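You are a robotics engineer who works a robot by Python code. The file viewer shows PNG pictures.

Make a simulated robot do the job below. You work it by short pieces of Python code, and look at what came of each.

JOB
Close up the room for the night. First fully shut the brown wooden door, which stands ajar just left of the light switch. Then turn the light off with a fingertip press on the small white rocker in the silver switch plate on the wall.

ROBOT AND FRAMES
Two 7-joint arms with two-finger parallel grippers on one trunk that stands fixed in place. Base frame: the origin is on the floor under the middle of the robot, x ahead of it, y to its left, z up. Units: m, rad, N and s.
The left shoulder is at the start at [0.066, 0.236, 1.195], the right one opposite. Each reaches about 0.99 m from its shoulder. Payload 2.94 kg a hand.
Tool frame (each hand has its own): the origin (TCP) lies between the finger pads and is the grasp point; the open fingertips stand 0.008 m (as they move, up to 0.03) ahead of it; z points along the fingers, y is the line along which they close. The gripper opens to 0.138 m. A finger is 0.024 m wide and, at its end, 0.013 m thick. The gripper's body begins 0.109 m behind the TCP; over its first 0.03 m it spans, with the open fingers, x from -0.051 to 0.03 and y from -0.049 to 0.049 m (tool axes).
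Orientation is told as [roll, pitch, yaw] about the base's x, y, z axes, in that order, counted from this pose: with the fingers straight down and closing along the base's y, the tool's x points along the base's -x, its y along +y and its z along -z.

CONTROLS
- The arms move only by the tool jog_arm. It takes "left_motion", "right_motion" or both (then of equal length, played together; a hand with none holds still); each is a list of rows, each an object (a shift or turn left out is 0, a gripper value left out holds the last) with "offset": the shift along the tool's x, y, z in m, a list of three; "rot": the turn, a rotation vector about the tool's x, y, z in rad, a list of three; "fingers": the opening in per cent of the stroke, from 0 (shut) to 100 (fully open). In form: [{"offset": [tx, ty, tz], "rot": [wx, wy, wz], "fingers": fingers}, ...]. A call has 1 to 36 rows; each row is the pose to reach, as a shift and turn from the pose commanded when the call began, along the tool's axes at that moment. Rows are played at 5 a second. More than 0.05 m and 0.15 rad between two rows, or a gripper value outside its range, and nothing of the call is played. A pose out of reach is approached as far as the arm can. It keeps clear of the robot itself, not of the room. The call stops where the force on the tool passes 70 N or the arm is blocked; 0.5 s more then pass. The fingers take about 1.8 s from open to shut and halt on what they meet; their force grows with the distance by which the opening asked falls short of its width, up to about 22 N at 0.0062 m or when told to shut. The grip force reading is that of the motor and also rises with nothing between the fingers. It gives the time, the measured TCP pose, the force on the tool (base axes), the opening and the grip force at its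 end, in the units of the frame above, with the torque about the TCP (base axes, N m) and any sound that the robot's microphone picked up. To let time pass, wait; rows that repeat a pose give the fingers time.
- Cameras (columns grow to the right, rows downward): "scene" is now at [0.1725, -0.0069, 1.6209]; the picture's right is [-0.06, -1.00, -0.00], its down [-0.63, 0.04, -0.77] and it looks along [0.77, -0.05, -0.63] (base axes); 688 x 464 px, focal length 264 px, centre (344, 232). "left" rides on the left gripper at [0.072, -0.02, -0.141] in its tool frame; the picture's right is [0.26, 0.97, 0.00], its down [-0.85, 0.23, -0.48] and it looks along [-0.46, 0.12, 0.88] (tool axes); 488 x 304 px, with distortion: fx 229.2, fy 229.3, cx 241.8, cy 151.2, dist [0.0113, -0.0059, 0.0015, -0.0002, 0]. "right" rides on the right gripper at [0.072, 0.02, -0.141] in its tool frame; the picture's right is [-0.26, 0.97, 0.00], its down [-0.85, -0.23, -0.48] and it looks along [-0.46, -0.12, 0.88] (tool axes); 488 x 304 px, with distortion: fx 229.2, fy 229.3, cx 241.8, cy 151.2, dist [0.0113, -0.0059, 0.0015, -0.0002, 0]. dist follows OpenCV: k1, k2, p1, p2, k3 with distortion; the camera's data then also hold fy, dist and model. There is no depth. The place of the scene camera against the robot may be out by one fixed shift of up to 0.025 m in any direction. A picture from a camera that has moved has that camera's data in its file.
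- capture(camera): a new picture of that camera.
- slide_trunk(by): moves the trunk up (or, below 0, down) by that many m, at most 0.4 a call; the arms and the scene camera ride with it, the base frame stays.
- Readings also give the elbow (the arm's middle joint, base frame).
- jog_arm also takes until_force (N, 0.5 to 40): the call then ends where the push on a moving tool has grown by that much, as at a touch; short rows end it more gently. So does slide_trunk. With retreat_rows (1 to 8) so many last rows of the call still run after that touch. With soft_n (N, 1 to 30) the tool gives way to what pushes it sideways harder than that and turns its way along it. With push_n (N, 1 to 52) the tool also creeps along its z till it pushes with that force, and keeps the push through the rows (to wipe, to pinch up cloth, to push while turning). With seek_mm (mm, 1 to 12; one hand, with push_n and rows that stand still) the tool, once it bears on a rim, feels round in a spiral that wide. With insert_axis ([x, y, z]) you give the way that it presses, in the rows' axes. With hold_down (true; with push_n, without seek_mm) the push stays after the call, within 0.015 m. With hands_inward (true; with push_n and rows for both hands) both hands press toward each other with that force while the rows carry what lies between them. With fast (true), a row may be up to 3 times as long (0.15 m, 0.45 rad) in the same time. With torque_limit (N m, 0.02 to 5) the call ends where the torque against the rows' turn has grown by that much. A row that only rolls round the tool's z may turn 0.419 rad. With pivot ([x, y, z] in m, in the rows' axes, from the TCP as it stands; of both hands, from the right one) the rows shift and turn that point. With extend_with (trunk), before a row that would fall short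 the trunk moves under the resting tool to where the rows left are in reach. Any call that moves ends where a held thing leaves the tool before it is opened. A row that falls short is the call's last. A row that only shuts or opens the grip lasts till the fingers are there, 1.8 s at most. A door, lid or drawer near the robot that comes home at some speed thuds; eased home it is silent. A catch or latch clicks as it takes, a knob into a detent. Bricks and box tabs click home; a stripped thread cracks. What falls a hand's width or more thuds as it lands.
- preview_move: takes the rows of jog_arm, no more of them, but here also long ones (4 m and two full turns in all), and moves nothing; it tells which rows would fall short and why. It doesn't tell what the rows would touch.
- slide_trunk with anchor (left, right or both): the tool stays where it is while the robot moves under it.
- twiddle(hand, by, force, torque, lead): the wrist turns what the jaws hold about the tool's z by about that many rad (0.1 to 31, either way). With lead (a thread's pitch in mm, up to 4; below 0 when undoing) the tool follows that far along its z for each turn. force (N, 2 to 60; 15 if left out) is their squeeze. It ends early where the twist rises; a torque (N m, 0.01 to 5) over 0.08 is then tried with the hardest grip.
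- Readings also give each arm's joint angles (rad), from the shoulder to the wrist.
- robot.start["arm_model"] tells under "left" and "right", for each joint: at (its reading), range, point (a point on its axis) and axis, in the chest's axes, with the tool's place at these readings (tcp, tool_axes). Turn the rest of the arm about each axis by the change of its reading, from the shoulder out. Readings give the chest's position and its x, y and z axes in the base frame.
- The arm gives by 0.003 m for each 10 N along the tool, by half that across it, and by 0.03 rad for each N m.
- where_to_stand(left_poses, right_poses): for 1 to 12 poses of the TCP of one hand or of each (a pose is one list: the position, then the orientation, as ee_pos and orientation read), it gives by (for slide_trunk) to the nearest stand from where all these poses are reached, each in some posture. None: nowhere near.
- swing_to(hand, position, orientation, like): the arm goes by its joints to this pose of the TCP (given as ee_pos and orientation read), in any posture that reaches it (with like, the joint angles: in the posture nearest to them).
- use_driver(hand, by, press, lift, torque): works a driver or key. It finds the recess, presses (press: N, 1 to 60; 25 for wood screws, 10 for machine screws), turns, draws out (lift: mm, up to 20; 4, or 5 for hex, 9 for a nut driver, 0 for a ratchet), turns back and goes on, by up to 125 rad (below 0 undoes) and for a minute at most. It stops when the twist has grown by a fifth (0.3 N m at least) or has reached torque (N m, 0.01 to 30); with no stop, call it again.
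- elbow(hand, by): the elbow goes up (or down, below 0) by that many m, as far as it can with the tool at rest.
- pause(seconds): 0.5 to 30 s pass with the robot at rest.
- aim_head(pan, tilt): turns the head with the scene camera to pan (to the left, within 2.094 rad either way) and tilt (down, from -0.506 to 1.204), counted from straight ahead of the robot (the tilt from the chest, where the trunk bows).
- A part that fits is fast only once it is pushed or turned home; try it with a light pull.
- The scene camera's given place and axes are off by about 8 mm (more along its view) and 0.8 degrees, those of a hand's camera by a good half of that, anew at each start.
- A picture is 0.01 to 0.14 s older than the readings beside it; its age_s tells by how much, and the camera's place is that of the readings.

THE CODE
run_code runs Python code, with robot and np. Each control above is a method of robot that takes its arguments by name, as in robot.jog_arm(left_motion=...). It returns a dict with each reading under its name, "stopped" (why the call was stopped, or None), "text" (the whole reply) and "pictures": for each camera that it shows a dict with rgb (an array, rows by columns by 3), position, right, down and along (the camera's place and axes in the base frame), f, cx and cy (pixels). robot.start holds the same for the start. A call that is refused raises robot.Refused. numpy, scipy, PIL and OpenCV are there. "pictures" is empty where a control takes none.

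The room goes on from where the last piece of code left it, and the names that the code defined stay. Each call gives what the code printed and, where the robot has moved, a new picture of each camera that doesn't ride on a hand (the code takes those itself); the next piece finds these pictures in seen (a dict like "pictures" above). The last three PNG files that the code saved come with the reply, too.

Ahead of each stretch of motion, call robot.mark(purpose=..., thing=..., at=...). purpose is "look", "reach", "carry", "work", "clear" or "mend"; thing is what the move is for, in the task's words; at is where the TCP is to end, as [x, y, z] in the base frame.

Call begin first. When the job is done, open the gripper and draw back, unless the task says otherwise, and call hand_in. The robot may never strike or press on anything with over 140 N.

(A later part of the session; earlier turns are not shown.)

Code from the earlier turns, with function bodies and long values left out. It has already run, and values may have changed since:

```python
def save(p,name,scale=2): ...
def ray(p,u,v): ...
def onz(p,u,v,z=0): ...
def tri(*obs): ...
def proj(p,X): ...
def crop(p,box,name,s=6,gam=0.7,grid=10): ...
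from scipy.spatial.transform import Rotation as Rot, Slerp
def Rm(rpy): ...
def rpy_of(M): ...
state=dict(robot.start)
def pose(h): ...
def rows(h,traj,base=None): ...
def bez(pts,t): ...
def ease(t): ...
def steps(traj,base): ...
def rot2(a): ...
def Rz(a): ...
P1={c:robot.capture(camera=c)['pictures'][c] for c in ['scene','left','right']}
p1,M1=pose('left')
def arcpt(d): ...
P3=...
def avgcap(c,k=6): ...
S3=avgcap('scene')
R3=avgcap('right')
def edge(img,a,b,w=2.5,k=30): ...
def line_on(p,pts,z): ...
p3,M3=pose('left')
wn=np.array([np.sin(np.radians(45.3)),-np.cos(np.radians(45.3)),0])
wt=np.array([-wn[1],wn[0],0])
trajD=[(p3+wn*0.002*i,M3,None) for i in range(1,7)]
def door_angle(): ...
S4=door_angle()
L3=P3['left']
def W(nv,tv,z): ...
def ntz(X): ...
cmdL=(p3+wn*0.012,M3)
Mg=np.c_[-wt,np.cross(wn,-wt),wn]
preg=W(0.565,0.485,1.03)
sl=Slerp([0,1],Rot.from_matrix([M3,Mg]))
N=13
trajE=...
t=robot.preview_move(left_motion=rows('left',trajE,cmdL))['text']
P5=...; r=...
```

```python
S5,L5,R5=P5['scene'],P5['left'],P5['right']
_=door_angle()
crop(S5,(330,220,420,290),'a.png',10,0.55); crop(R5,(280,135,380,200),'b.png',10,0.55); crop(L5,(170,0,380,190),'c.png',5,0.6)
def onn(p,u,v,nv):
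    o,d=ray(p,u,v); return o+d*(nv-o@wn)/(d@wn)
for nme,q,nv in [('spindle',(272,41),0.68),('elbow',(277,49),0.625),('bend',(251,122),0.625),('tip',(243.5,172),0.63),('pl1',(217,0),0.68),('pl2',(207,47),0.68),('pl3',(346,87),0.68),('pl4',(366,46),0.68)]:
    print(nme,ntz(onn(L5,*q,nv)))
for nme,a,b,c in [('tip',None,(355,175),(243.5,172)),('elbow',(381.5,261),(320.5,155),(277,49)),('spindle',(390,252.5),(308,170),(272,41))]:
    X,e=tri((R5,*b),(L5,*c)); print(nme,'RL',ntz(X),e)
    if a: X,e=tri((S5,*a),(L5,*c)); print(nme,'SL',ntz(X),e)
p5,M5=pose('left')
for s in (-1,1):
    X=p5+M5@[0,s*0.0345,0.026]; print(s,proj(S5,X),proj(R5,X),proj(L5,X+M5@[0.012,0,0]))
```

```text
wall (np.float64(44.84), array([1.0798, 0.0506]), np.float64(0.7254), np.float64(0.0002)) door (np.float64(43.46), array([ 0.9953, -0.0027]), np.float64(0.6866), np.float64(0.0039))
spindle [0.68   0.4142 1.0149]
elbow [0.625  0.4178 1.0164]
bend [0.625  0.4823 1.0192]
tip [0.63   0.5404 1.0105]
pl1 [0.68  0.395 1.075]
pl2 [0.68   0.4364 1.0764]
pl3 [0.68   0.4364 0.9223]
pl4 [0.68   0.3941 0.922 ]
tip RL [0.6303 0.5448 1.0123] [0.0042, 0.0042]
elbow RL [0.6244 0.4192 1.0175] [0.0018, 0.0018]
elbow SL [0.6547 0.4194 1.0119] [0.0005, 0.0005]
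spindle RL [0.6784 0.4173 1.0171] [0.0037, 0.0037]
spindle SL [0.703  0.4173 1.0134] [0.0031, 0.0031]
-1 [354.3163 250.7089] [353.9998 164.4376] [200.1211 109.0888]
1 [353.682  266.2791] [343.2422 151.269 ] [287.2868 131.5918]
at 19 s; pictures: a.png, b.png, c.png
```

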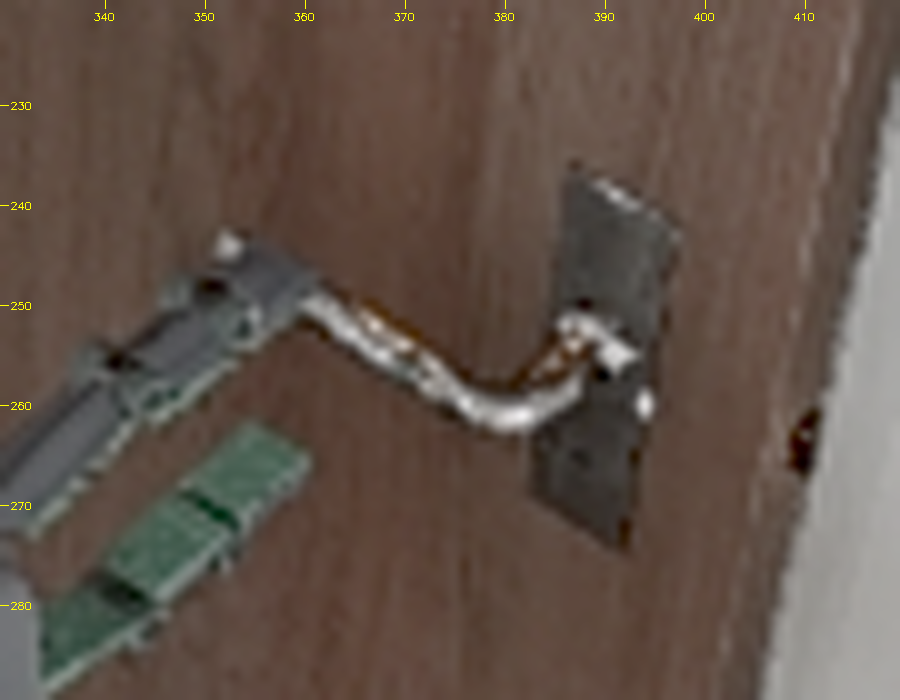

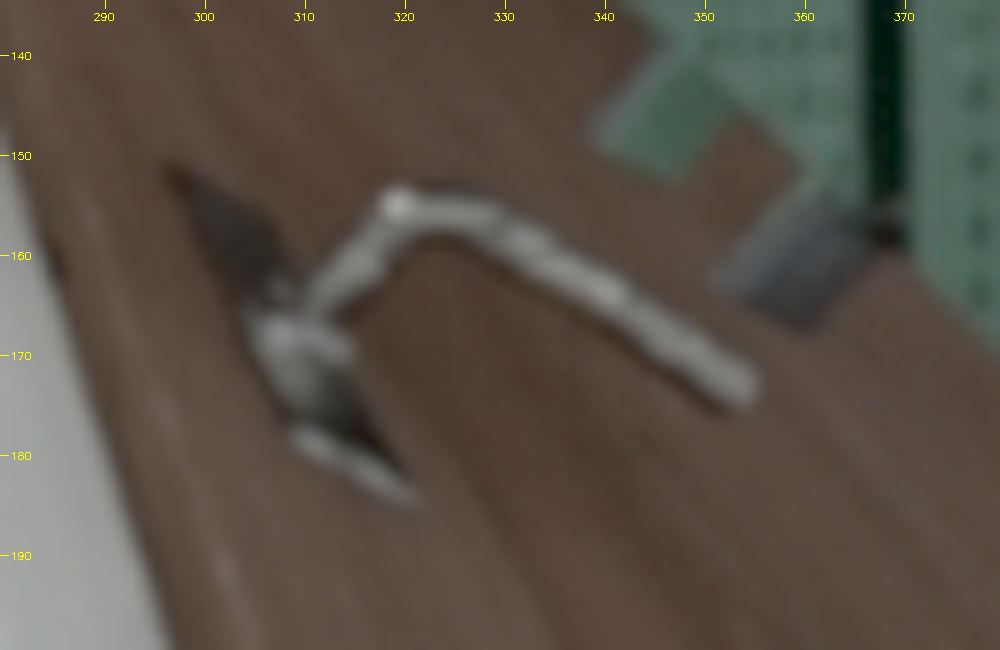

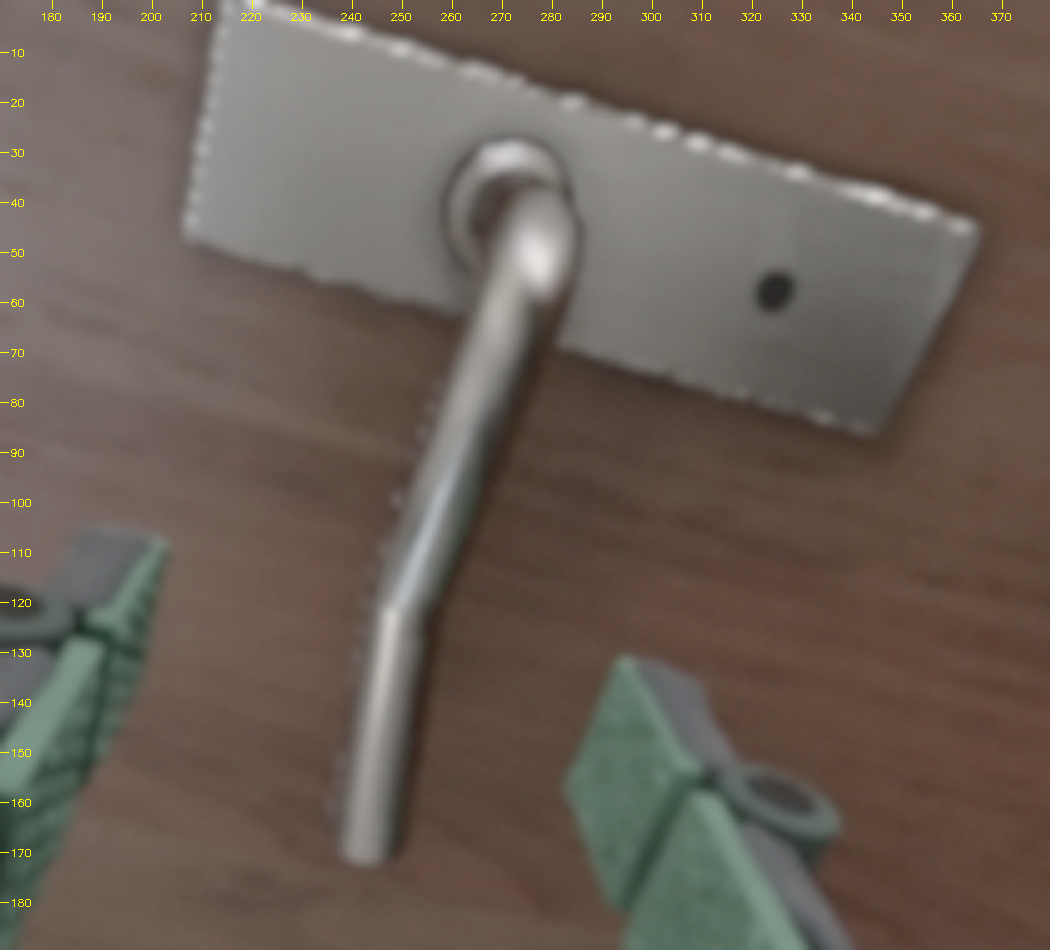

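```python
G=W(0.625,0.505,1.0205); MG=Mg@Rz(np.radians(-8))
sl=Slerp([0,1],Rot.from_matrix([M5,MG])); N=6
trajF=[(p5+(G-p5)*ease(i/N),sl(ease(i/N)).as_matrix(),50 if i<4 else 50-5*(i-3)) for i in range(1,N+1)]+[(G,MG,0)]
robot.mark(purpose='reach',thing='lever handle of the brown wooden door',at=G.tolist())
r=robot.jog_arm(left_motion=rows('left',trajF)); state.update(r)
def rep(r,h='left'):
    print('stopped:',r['stopped'],'| heard:',r.get('heard'),'| ntz',ntz(np.array(r[h+'_ee_pos'])),'F',ntz(np.array(r[h+'_ft_force'])),'M',ntz(np.array(r[h+'_moment'])),'w',r[h+'_gripper_width'],r[h+'_grasp_force'],'q',r[h+'_joint angles'],'rpy',r[h+'_orientation'])
rep(r)
P6={c:avgcap(c,3) for c in ['scene','left','right']}
save(P6['left'],'l.png'); crop(P6['right'],(260,115,400,215),'b.png',7,0.55); crop(P6['scene'],(320,210,430,300),'a.png',8,0.55)
```

```text
stopped: None | heard: None | ntz [0.6263 0.5055 1.0206] F [-0.2155 -0.6353 -0.4   ] M [0.0498 0.0492 0.2   ] w 0.0149 21.9 q [1.674, 0.689, -1.927, 1.297, -1.183, -0.571, -1.487] rpy [-1.572, 0.143, 0.781]
at 22 s; pictures: scene, l.png, b.png, a.png
```

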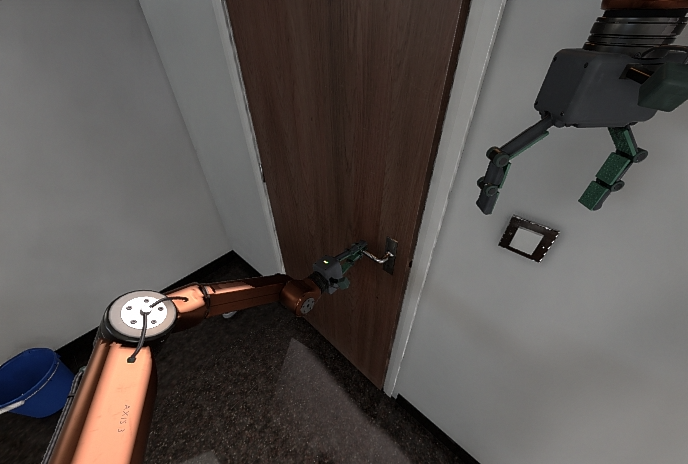

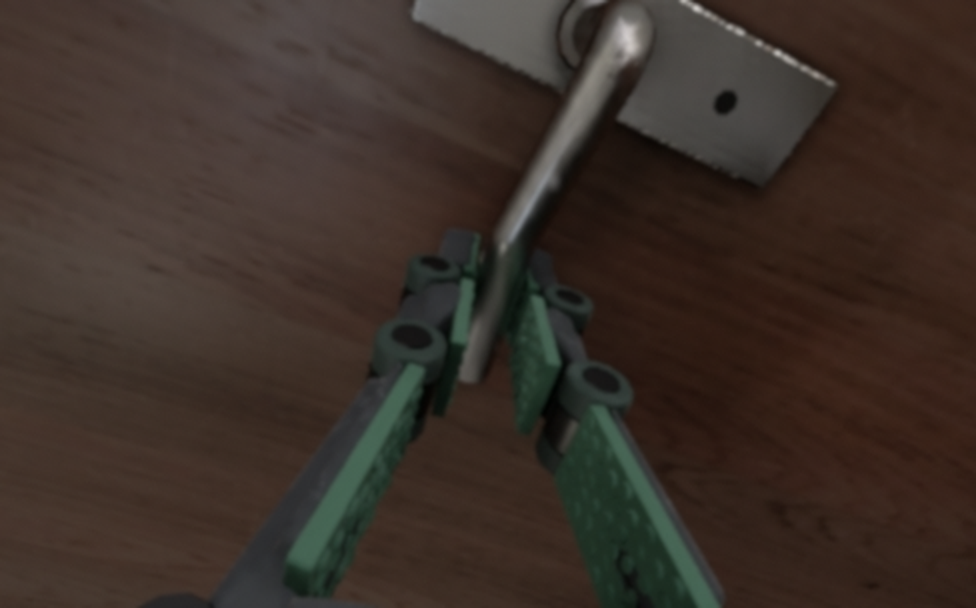

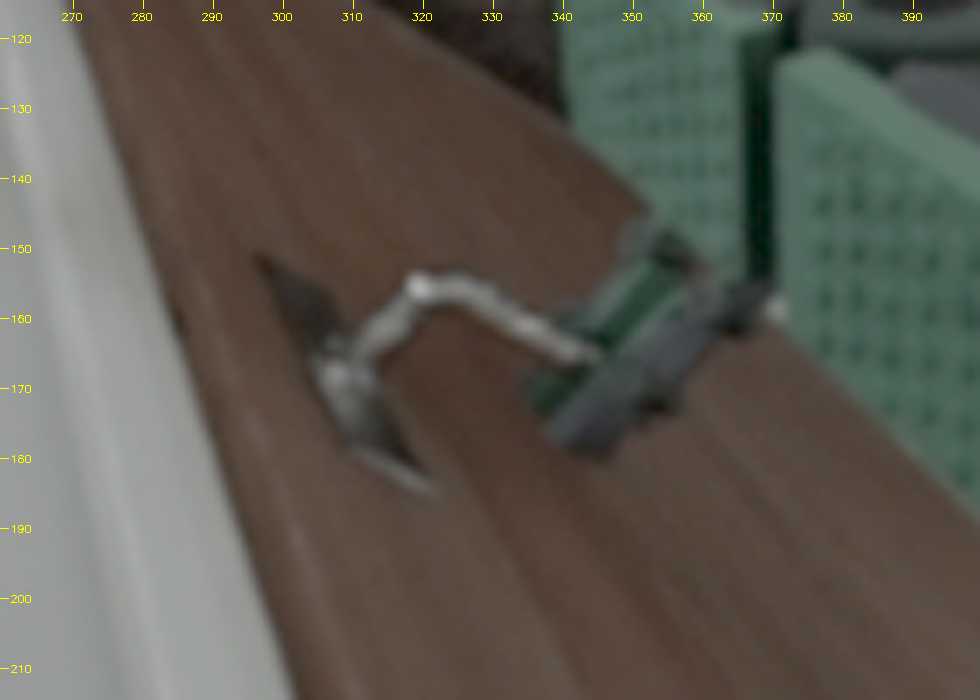

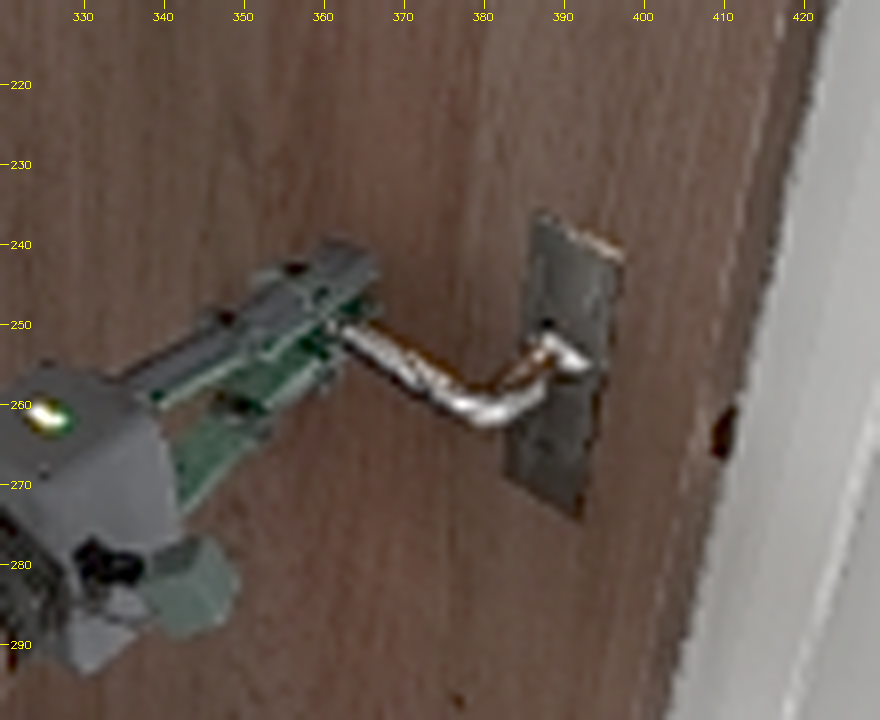

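```python
C=W(0.625,0.416,1.021)
ax=np.array([np.sin(np.radians(44)),-np.cos(np.radians(44)),0])
def lev(deg,dn=0):
    Rr=Rot.from_rotvec(-ax*np.radians(deg)).as_matrix()
    return C+Rr@(G-C)+wn*dn,Rr@MG
trajG=[(*lev(d),None) for d in np.arange(3,36.1,3)]
print(ntz(trajG[-1][0]))
t=robot.preview_move(left_motion=rows('left',trajG,(G,MG)))['text']; print(t)
if 'every row is in reach' in t:
    robot.mark(purpose='work',thing='lever handle of the brown wooden door',at=trajG[-1][0].tolist())
    r=robot.jog_arm(left_motion=rows('left',trajG,(G,MG)),until_force=25); state.update(r); rep(r)
    P7={c:avgcap(c,3) for c in ['scene','left','right']}
    save(P7['left'],'l.png'); crop(P7['right'],(260,115,400,215),'b.png',7,0.55); crop(P7['scene'],(320,210,430,300),'a.png',8,0.55)
```

```text
[0.6246 0.4877 0.9683]
every row is in reach
stopped: None | heard: None | ntz [0.626  0.4894 0.9714] F [ 0.2769 -1.1328  4.7   ] M [ 0.155  -0.0998 -0.04  ] w 0.0152 22.0 q [1.531, 0.648, -1.817, 1.255, -1.246, -0.552, -0.944] rpy [-1.56, 0.76, 0.788]
at 25 s; pictures: scene, l.png, b.png, a.png
```

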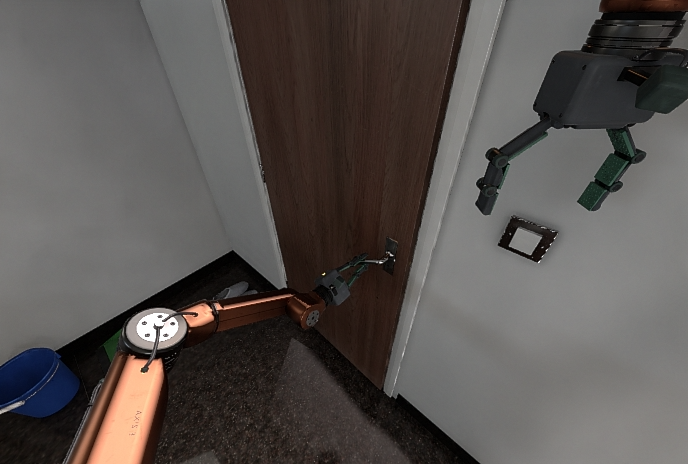

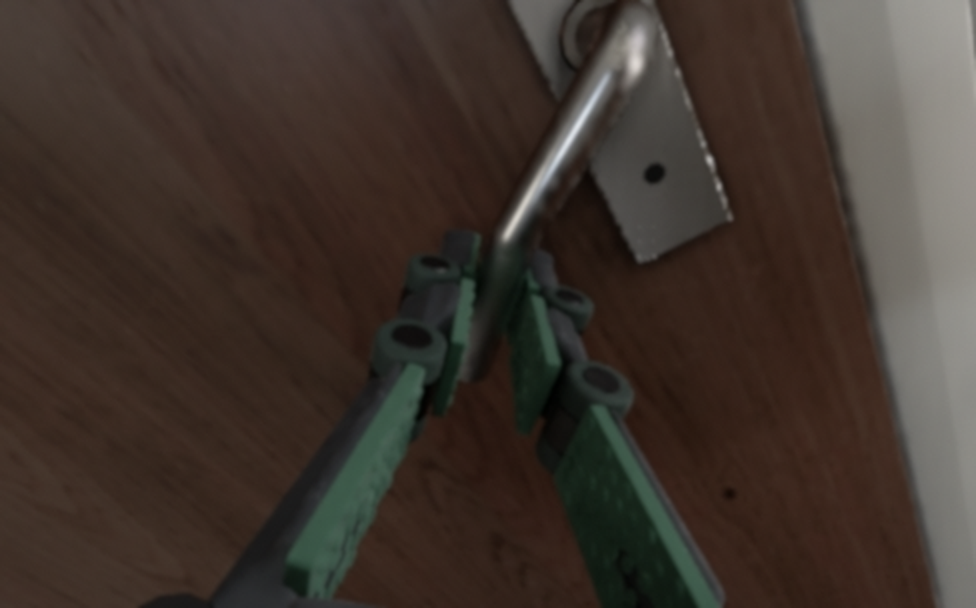

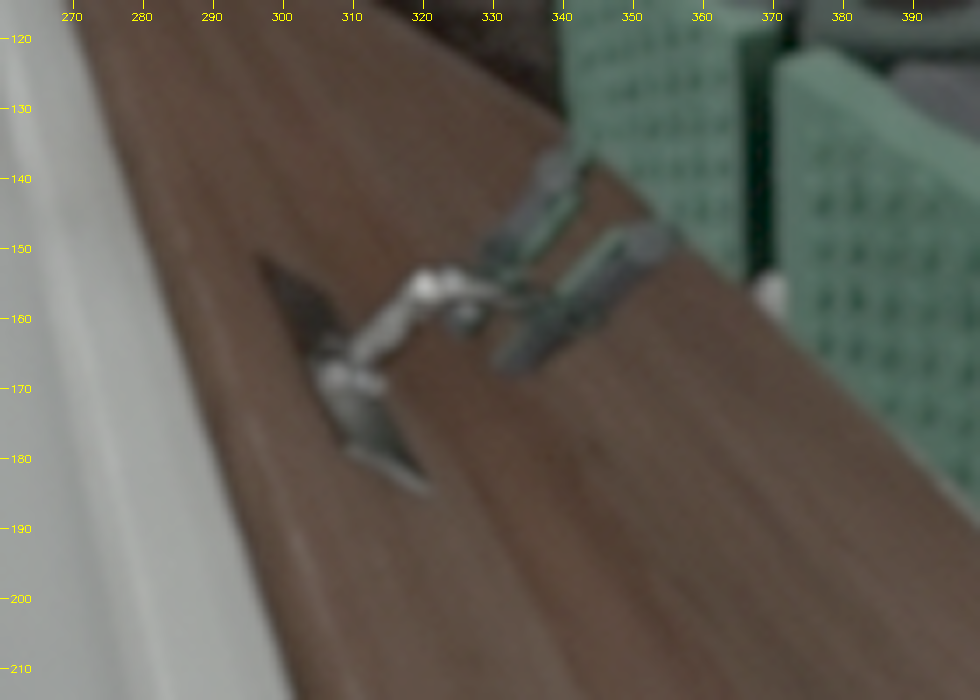

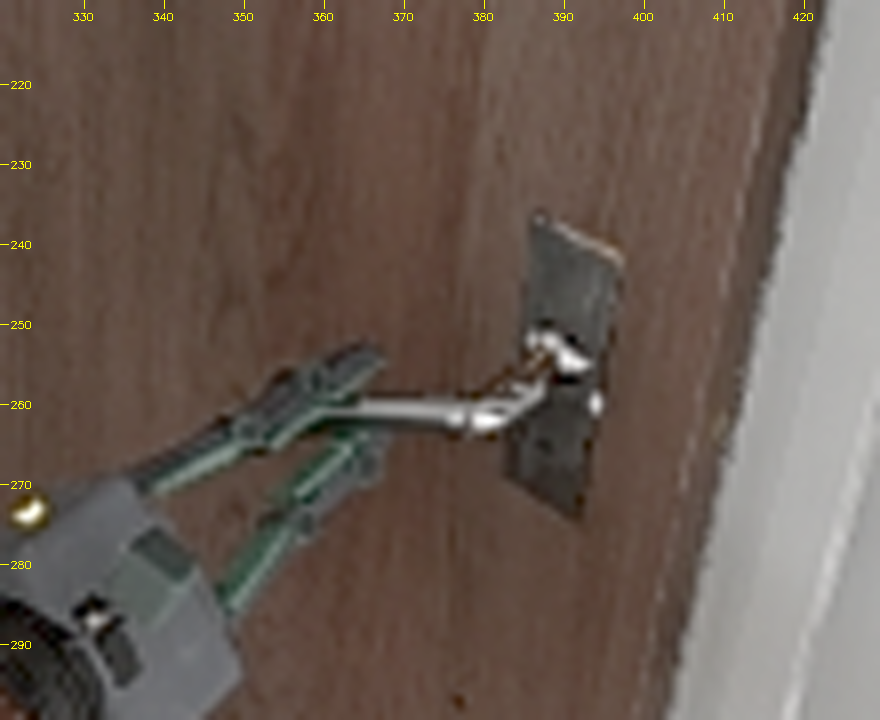

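```python
trajH=[(*lev(36,d),None) for d in np.arange(0.003,0.0391,0.003)]
robot.mark(purpose='work',thing='brown wooden door',at=lev(36,0.024)[0].tolist())
r=robot.jog_arm(left_motion=rows('left',trajH,lev(36)),until_force=12); state.update(r); rep(r)
def door_angle():
    Sx=avgcap('scene'); g=Sx['fl'].mean(2)
    w=line_on(Sx,np.r_[edge(g,(236,253),(279,291)),edge(g,(402,396),(476,460))],0.07); d=line_on(Sx,edge(Sx['fl'][...,0],(328,337.5),(380,384),w=3.5),0.01)
    print('wall',w,'door',d); return Sx
S8=door_angle(); R8=avgcap('right'); L8=avgcap('left',2)
gR=R8['fl'].mean(2)
print('R skirt',line_on(R8,edge(gR,(112,3),(243,77)),0.07)); print('R door',line_on(R8,edge(R8['fl'][...,0],(266,88),(325,123),w=3.5),0.01))
save(L8,'l.png'); crop(R8,(220,55,400,235),'b.png',5,0.55); crop(S8,(300,200,460,420),'a.png',5,0.55)
```

```text
stopped: stopped in row 10 (left hand): the force on the tool changed by as much as was asked; the commanded pose now lies on the row's line, as far along as the tool got | heard: click | ntz [0.648  0.4881 0.9706] F [-5.1059 -2.8017  2.9   ] M [ 0.2192 -0.0082  0.16  ] w 0.0152 21.2 q [1.536, 0.592, -1.805, 1.171, -1.269, -0.52, -0.901] rpy [-1.553, 0.763, 0.794]
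wall (np.float64(44.85), array([1.08  , 0.0512]), np.float64(0.7255), np.float64(0.0019)) door (np.float64(44.81), array([ 0.9126, -0.1071]), np.float64(0.7192), np.float64(0.0003))
R skirt (np.float64(45.82), array([ 0.3713, -0.6363]), np.float64(0.7098), np.float64(0.0002))
R door (np.float64(45.73), array([ 0.9594, -0.0323]), np.float64(0.7095), np.float64(0.0005))
at 27 s; pictures: scene, l.png, b.png, a.png
```

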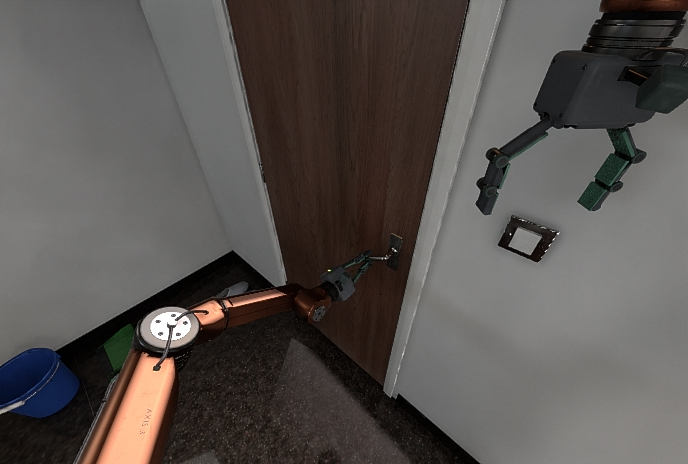

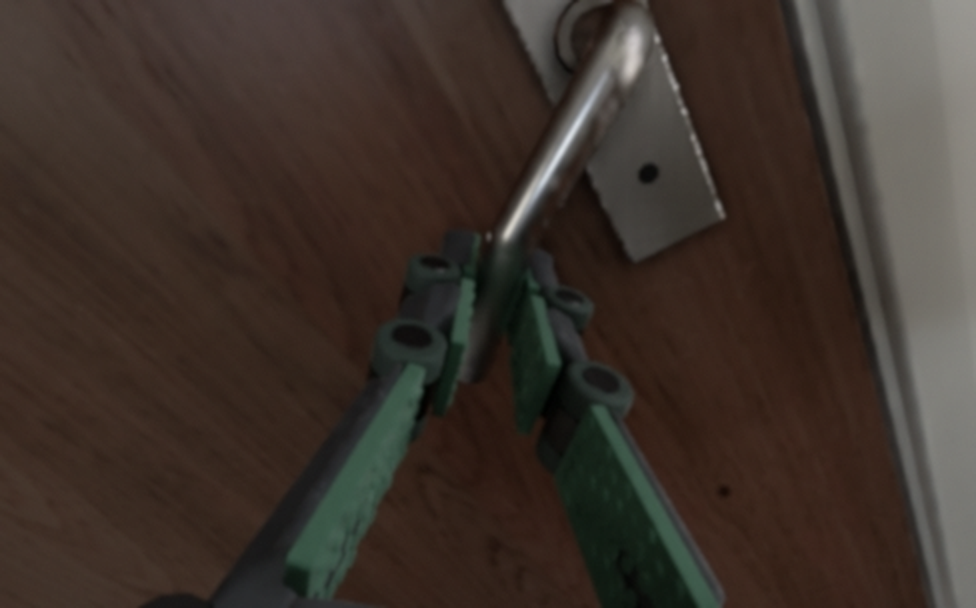

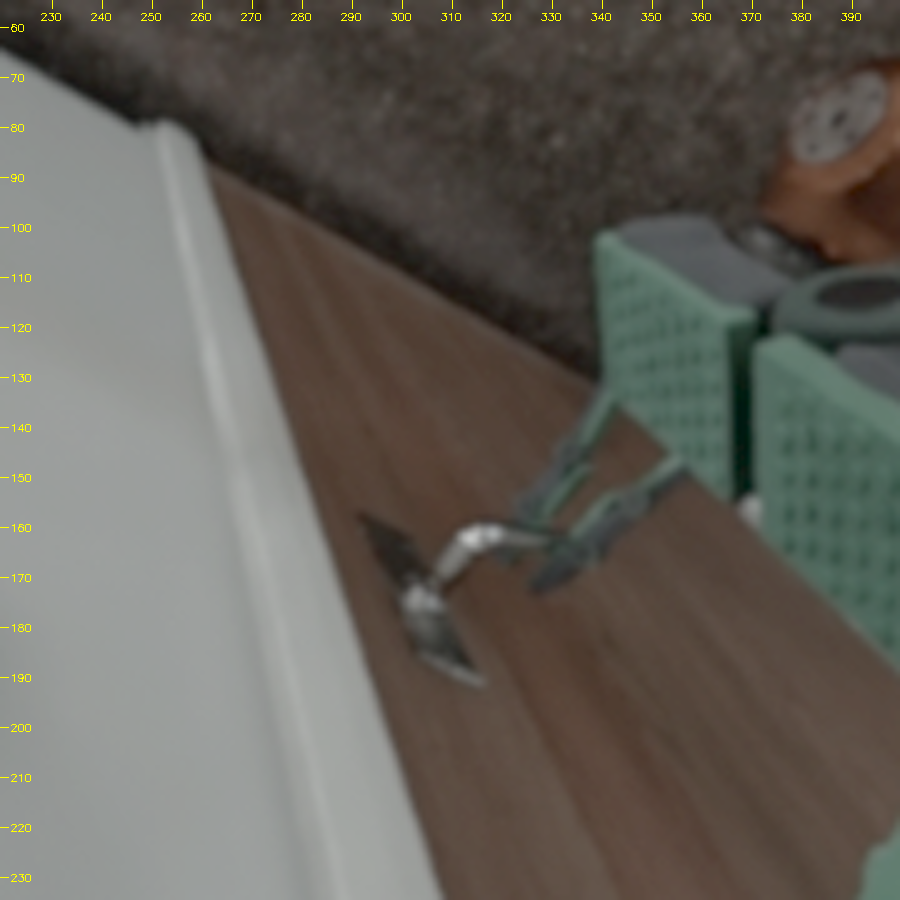

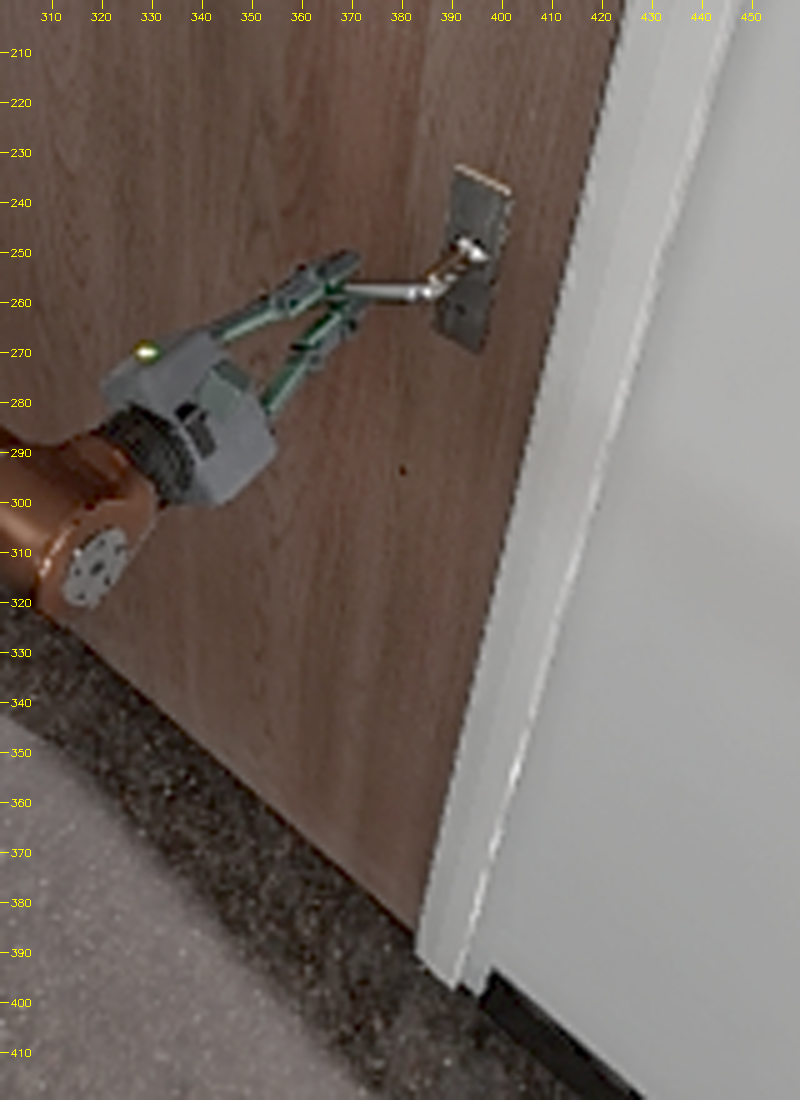

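```python
dn=0.023
trajI=[(*lev(d,dn),None) for d in (33,28,22,16,10,5,2,0)]
robot.mark(purpose='work',thing='lever handle of the brown wooden door',at=trajI[-1][0].tolist())
r=robot.jog_arm(left_motion=rows('left',trajI,lev(36,dn))); state.update(r); rep(r)
if r['stopped'] is None and np.linalg.norm(r['left_ft_force'])<10:
    trajJ=[(*lev(0,dn-d),None) for d in (0.002,0.004,0.006,0.008)]
    robot.mark(purpose='work',thing='brown wooden door (light pull to check the latch)',at=trajJ[-1][0].tolist())
    r=robot.jog_arm(left_motion=rows('left',trajJ,lev(0,dn)),until_force=15); state.update(r); rep(r)
S9=door_angle(); L9=avgcap('left',2); save(L9,'l.png'); crop(S9,(300,200,460,420),'a.png',5,0.55)
```

```text
stopped: None | heard: thud | ntz [0.6472 0.5041 1.0203] F [-8.2431 -7.7351 -2.2   ] M [-0.028   0.0567  0.14  ] w 0.0151 21.8 q [1.649, 0.637, -1.878, 1.206, -1.229, -0.517, -1.449] rpy [-1.564, 0.146, 0.783]
wall (np.float64(44.87), array([1.0797, 0.0516]), np.float64(0.7252), np.float64(0.0048)) door (np.float64(44.8), array([ 0.9126, -0.1069]), np.float64(0.7189), np.float64(0.0003))
at 29 s; pictures: scene, l.png, a.png
```

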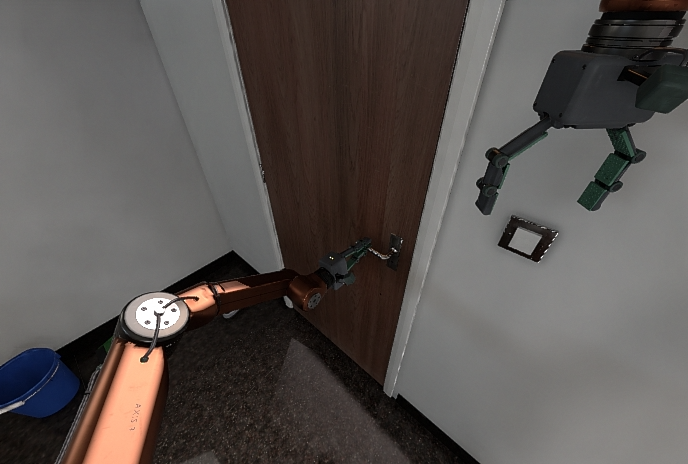

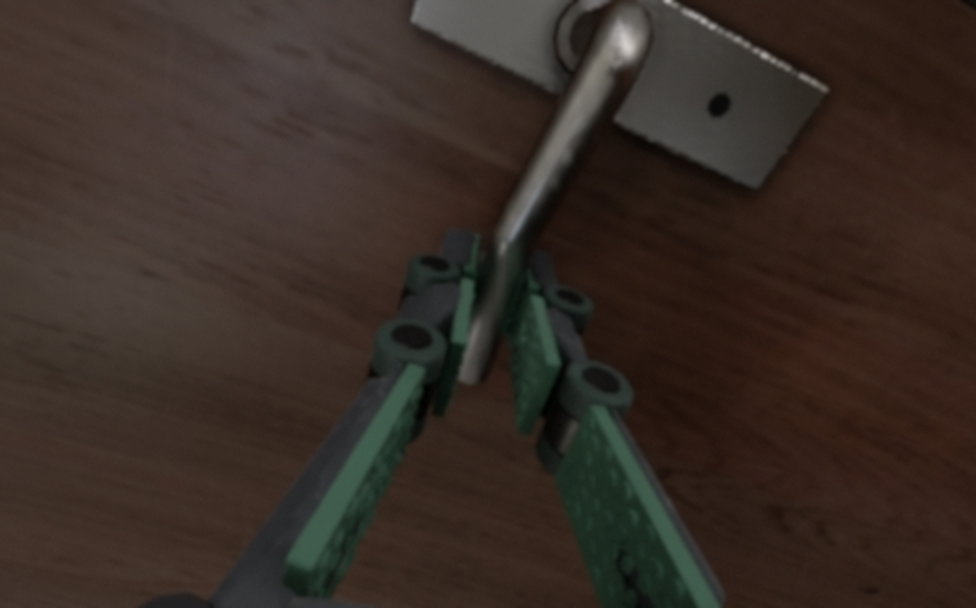

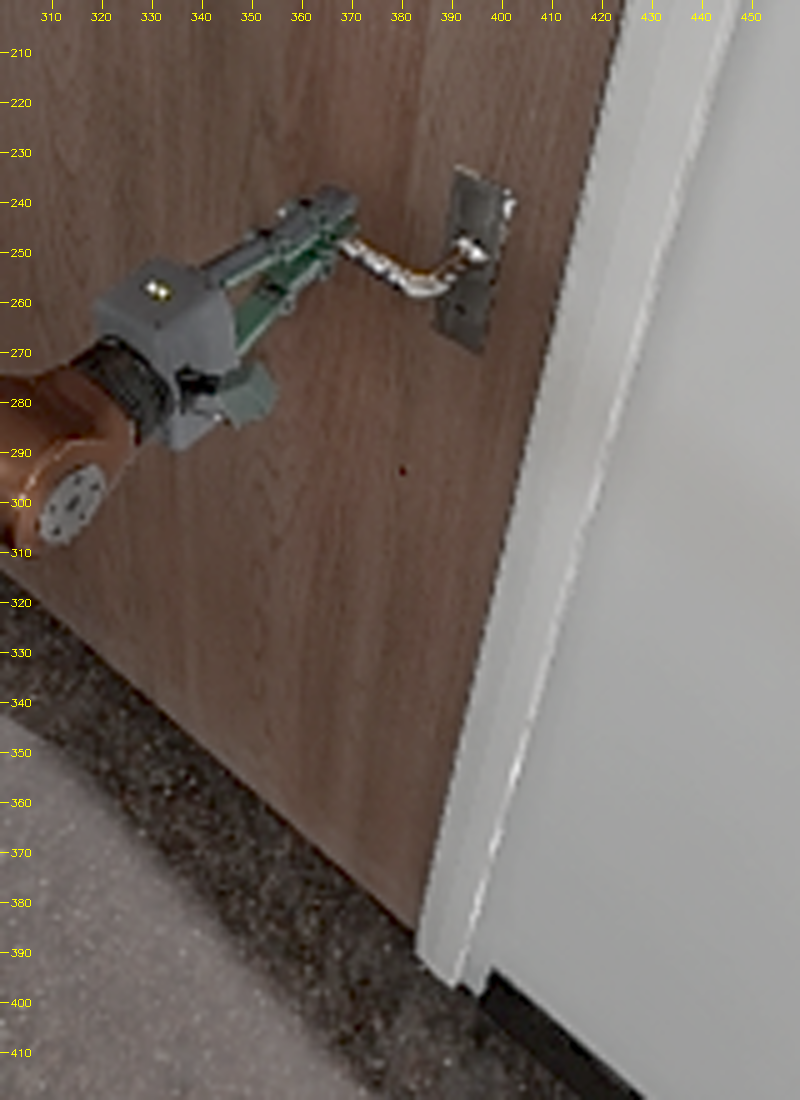

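```python
b=lev(0,dn)
trajJ=[(b[0]-wn*d-wt*0.0012,b[1],None) for d in (0.002,0.004,0.006,0.008)]
robot.mark(purpose='work',thing='brown wooden door (light pull to check the latch)',at=trajJ[-1][0].tolist())
r=robot.jog_arm(left_motion=rows('left',trajJ,b)); state.update(r); rep(r)
S9=door_angle(); L9=avgcap('left',2); save(L9,'l.png')
R9=avgcap('right',10); S9=avgcap('scene',10)
crop(S9,(485,205,570,275),'a.png',12,0.8,5); crop(R9,(145,140,225,210),'b.png',12,0.8,5)
```

```text
stopped: None | heard: None | ntz [0.6455 0.5028 1.02  ] F [ 9.5321 -2.6662 -1.7   ] M [ 0.0142  0.0141 -0.06  ] w 0.0151 21.7 q [1.658, 0.646, -1.894, 1.223, -1.22, -0.532, -1.452] rpy [-1.567, 0.142, 0.785]
wall (np.float64(44.82), array([1.0795, 0.0502]), np.float64(0.7253), np.float64(0.005)) door (np.float64(44.64), array([ 0.9109, -0.1065]), np.float64(0.7158), np.float64(0.0003))
at 30 s; pictures: scene, l.png, a.png, b.png
```

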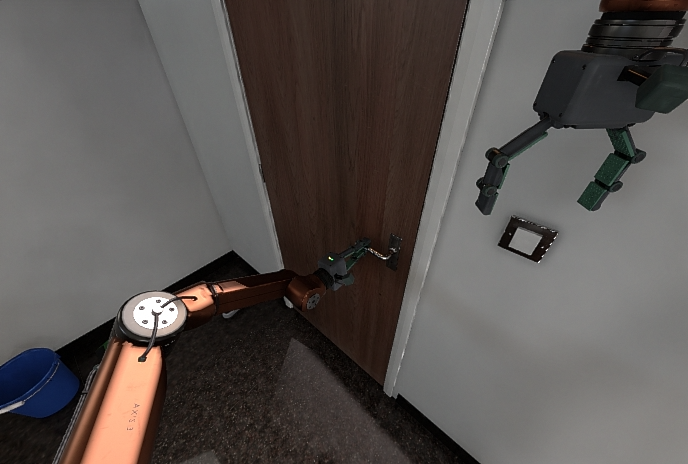

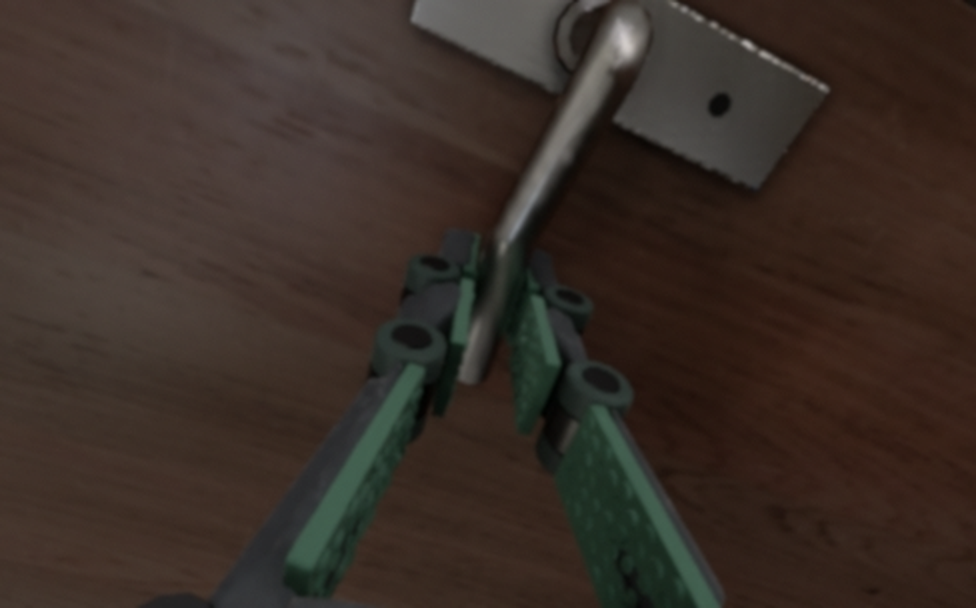

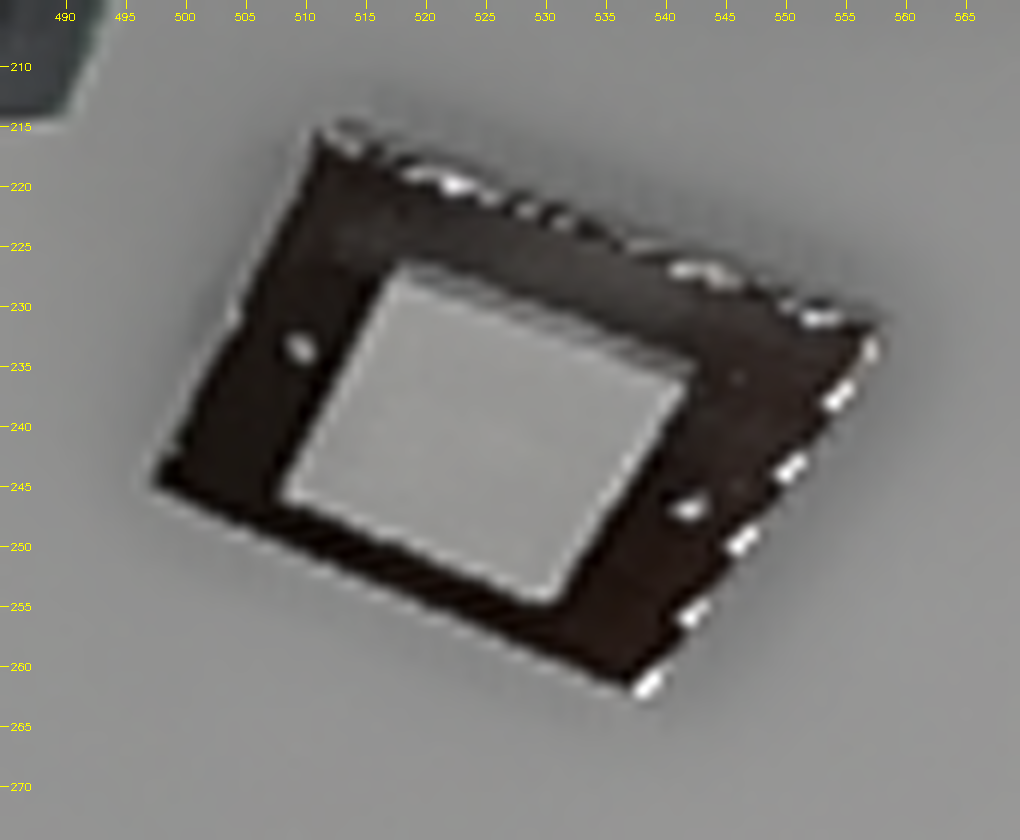

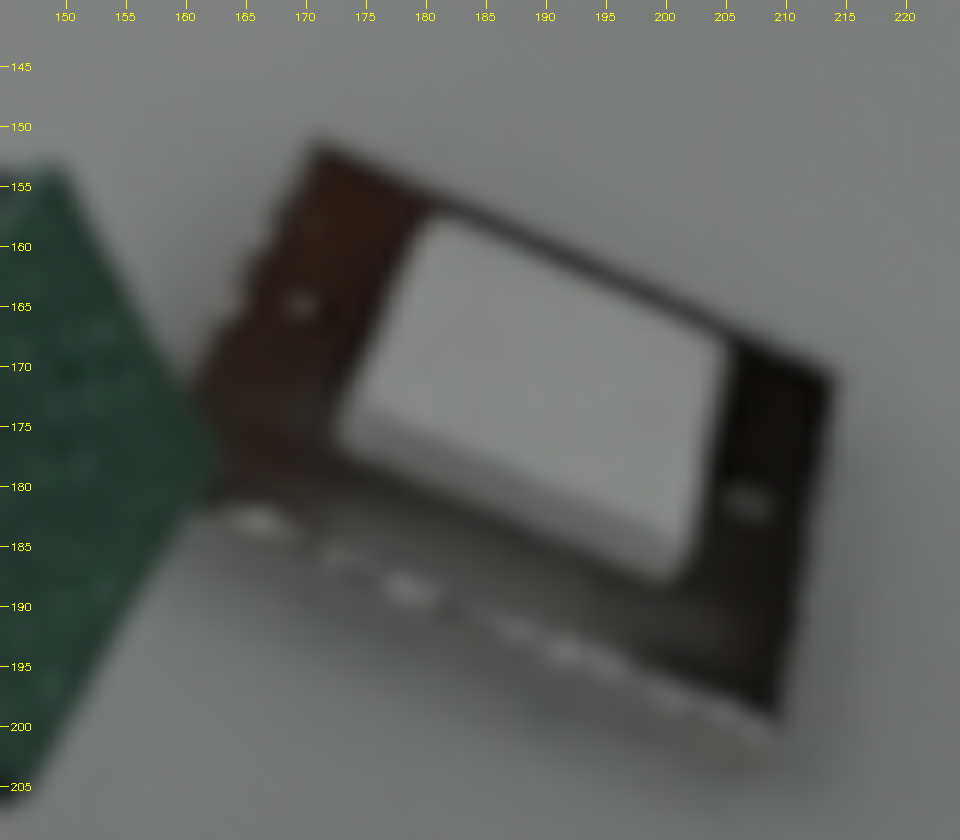

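```python
npl=0.697
for nme,q in dict(plBR=(171,151),plBL=(214,170.5),plTL=(209,200),scR=(169.5,165),scL=(207,181),topbackL=(200.7,188.5),topbackR=(172.3,176.5),topfrontL=(201.8,184.5),topfrontR=(173.8,172.5),botR=(180.3,156.8),botL=(205.5,168)).items():
    print('R',nme,ntz(onn(R9,*q,npl)), ntz(ray(R9,*q)[1]))
for nme,q in dict(plBR=(538.5,262.5),plBL=(497,245),plTL=(511,215.5),plTR=(558,232),scR=(542,247),scL=(509.7,233.5),topbackL=(518,226),topbackR=(542.7,234.7),topfrontL=(517,228),topfrontR=(541.8,237),botR=(530.3,255.2),botL=(507.7,246)).items():
    print('S',nme,ntz(onn(S9,*q,npl)), ntz(ray(S9,*q)[1]))
print(ntz(pose('right')[0]))
```

```text
R plBR [0.697  0.0761 1.1963] [ 0.538  -0.0343 -0.8423]
R plBL [0.697  0.1597 1.1956] [ 0.5304  0.1623 -0.832 ]
R plTL [0.697  0.1609 1.2768] [ 0.6251  0.1945 -0.7559]
R scR [0.697  0.0849 1.2357] [ 0.5837 -0.0144 -0.8119]
R scL [0.697  0.1512 1.2342] [ 0.5749  0.1543 -0.8036]
R topbackL [0.697  0.1439 1.2592] [ 0.6072  0.1434 -0.7815]
R topbackR [0.697  0.0966 1.2598] [ 0.6142  0.0164 -0.7889]
R topfrontL [0.697  0.144  1.2487] [ 0.5939  0.1406 -0.7921]
R topfrontR [0.697  0.096  1.2492] [ 0.6005  0.0147 -0.7995]
R botR [0.697  0.0947 1.2008] [ 0.5432  0.0099 -0.8396]
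R botL [0.697  0.1431 1.1998] [ 0.5379  0.1252 -0.8337]
S plBR [0.697  0.0652 1.2146] [ 0.8109 -0.0733 -0.5806]
S plBL [0.697  0.1493 1.2145] [ 0.8121  0.047  -0.5816]
S plTL [0.697  0.1502 1.297 ] [ 0.8674  0.0517 -0.4949]
S plTR [0.697  0.0662 1.2977] [ 0.8665 -0.0767 -0.4933]
S scR [0.697  0.0748 1.2533] [ 0.8378 -0.0614 -0.5425]
S scL [0.697  0.1373 1.2552] [ 0.8402  0.0309 -0.5414]
S topbackL [0.697  0.1301 1.2795] [ 0.8568  0.0206 -0.5153]
S topbackR [0.697  0.085  1.2806] [ 0.8567 -0.0474 -0.5136]
S topfrontL [0.697  0.13   1.2742] [ 0.8532  0.0204 -0.5211]
S topfrontR [0.697  0.0843 1.275 ] [ 0.8529 -0.0484 -0.5198]
S botR [0.697  0.0845 1.2237] [ 0.8184 -0.046  -0.5728]
S botL [0.697  0.1296 1.2232] [ 0.8188  0.019  -0.5737]
[0.5341 0.127  1.4083]
at 30 s; pictures: none, as the robot has not moved
```

```python
bL=(trajJ[-1][0],trajJ[-1][1])
pr,Mr=pose('right')
N=16
endL=W(0.49,0.515,1.03)
trajL=[]
for i in range(1,N+1):
    if i<=5: p=bL[0]+wn*0.004*min(1,i/2)
    else: p=bL[0]+wn*0.004+(endL-bL[0]-wn*0.004)*ease((i-5)/(N-5))
    trajL.append((p,bL[1],min(100,10+9*i)))
preS=W(0.61,0.118,1.232)
for roll in (-90,):
    Ms=Rm([0,-np.radians(75),-np.radians(44.7)])@Rz(np.radians(roll))
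    sl=Slerp([0,1],Rot.from_matrix([Mr,Ms]))
    trajR=[(bez([pr,W(0.545,0.125,1.33),W(0.56,0.118,1.245),preS],ease(i/N)),sl(ease(i/N)).as_matrix(),max(0,100-100*i/10)) for i in range(1,N+1)]
    print(roll,steps(trajR,(pr,Mr)),robot.preview_move(left_motion=rows('left',trajL,bL),right_motion=rows('right',trajR))['text'])
    print(robot.preview_move(right_motion=rows('right',trajR+[(W(0.67,0.118,1.22),Ms,0),(W(0.55,0.118,1.25),Ms,0)]))['text'])
```

```text
-90 (np.float64(0.017031181712158356), 0.11685716051614006) every row is in reach
every row is in reach
at 30 s; pictures: scene
```

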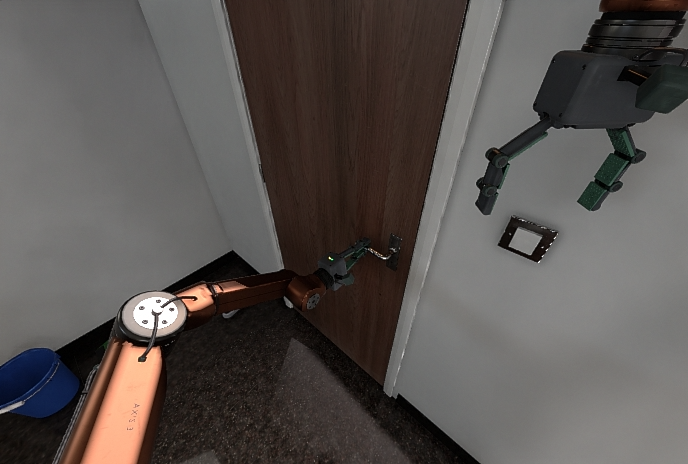

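```python
robot.mark(purpose='reach',thing='small white rocker of the light switch',at=preS.tolist())
r=robot.jog_arm(left_motion=rows('left',trajL,bL),right_motion=rows('right',trajR)); state.update(r); rep(r); rep(r,'right'); print(r['right_elbow'])
S10=door_angle(); R10=avgcap('right',8)
save(R10,'r.png'); crop(R10,(170,60,330,220),'b.png',6,0.8,10)
```

```text
stopped: None | heard: None | ntz [0.4925 0.5159 1.0325] F [-0.7086 -0.2791 -0.5   ] M [-0.0001 -0.0141  0.    ] w 0.138 0.1 q [1.641, 1.026, -1.943, 1.71, -1.201, -0.649, -1.639] rpy [-1.572, 0.14, 0.789]
stopped: None | heard: None | ntz [0.6085 0.1191 1.2318] F [ 0.7049 -0.428   0.7   ] M [0.0355 0.021  0.    ] w 0.0 16.9 q [2.697, 1.236, -2.149, 2.306, -2.014, 1.792, -2.651] rpy [-1.311, -0.001, 0.787]
[0.2181, -0.4474, 1.4668]
wall (np.float64(44.88), array([1.0792, 0.0513]), np.float64(0.7251), np.float64(0.0039)) door (np.float64(44.62), array([ 0.9113, -0.1063]), np.float64(0.7158), np.float64(0.0003))
at 34 s; pictures: scene, r.png, b.png
```

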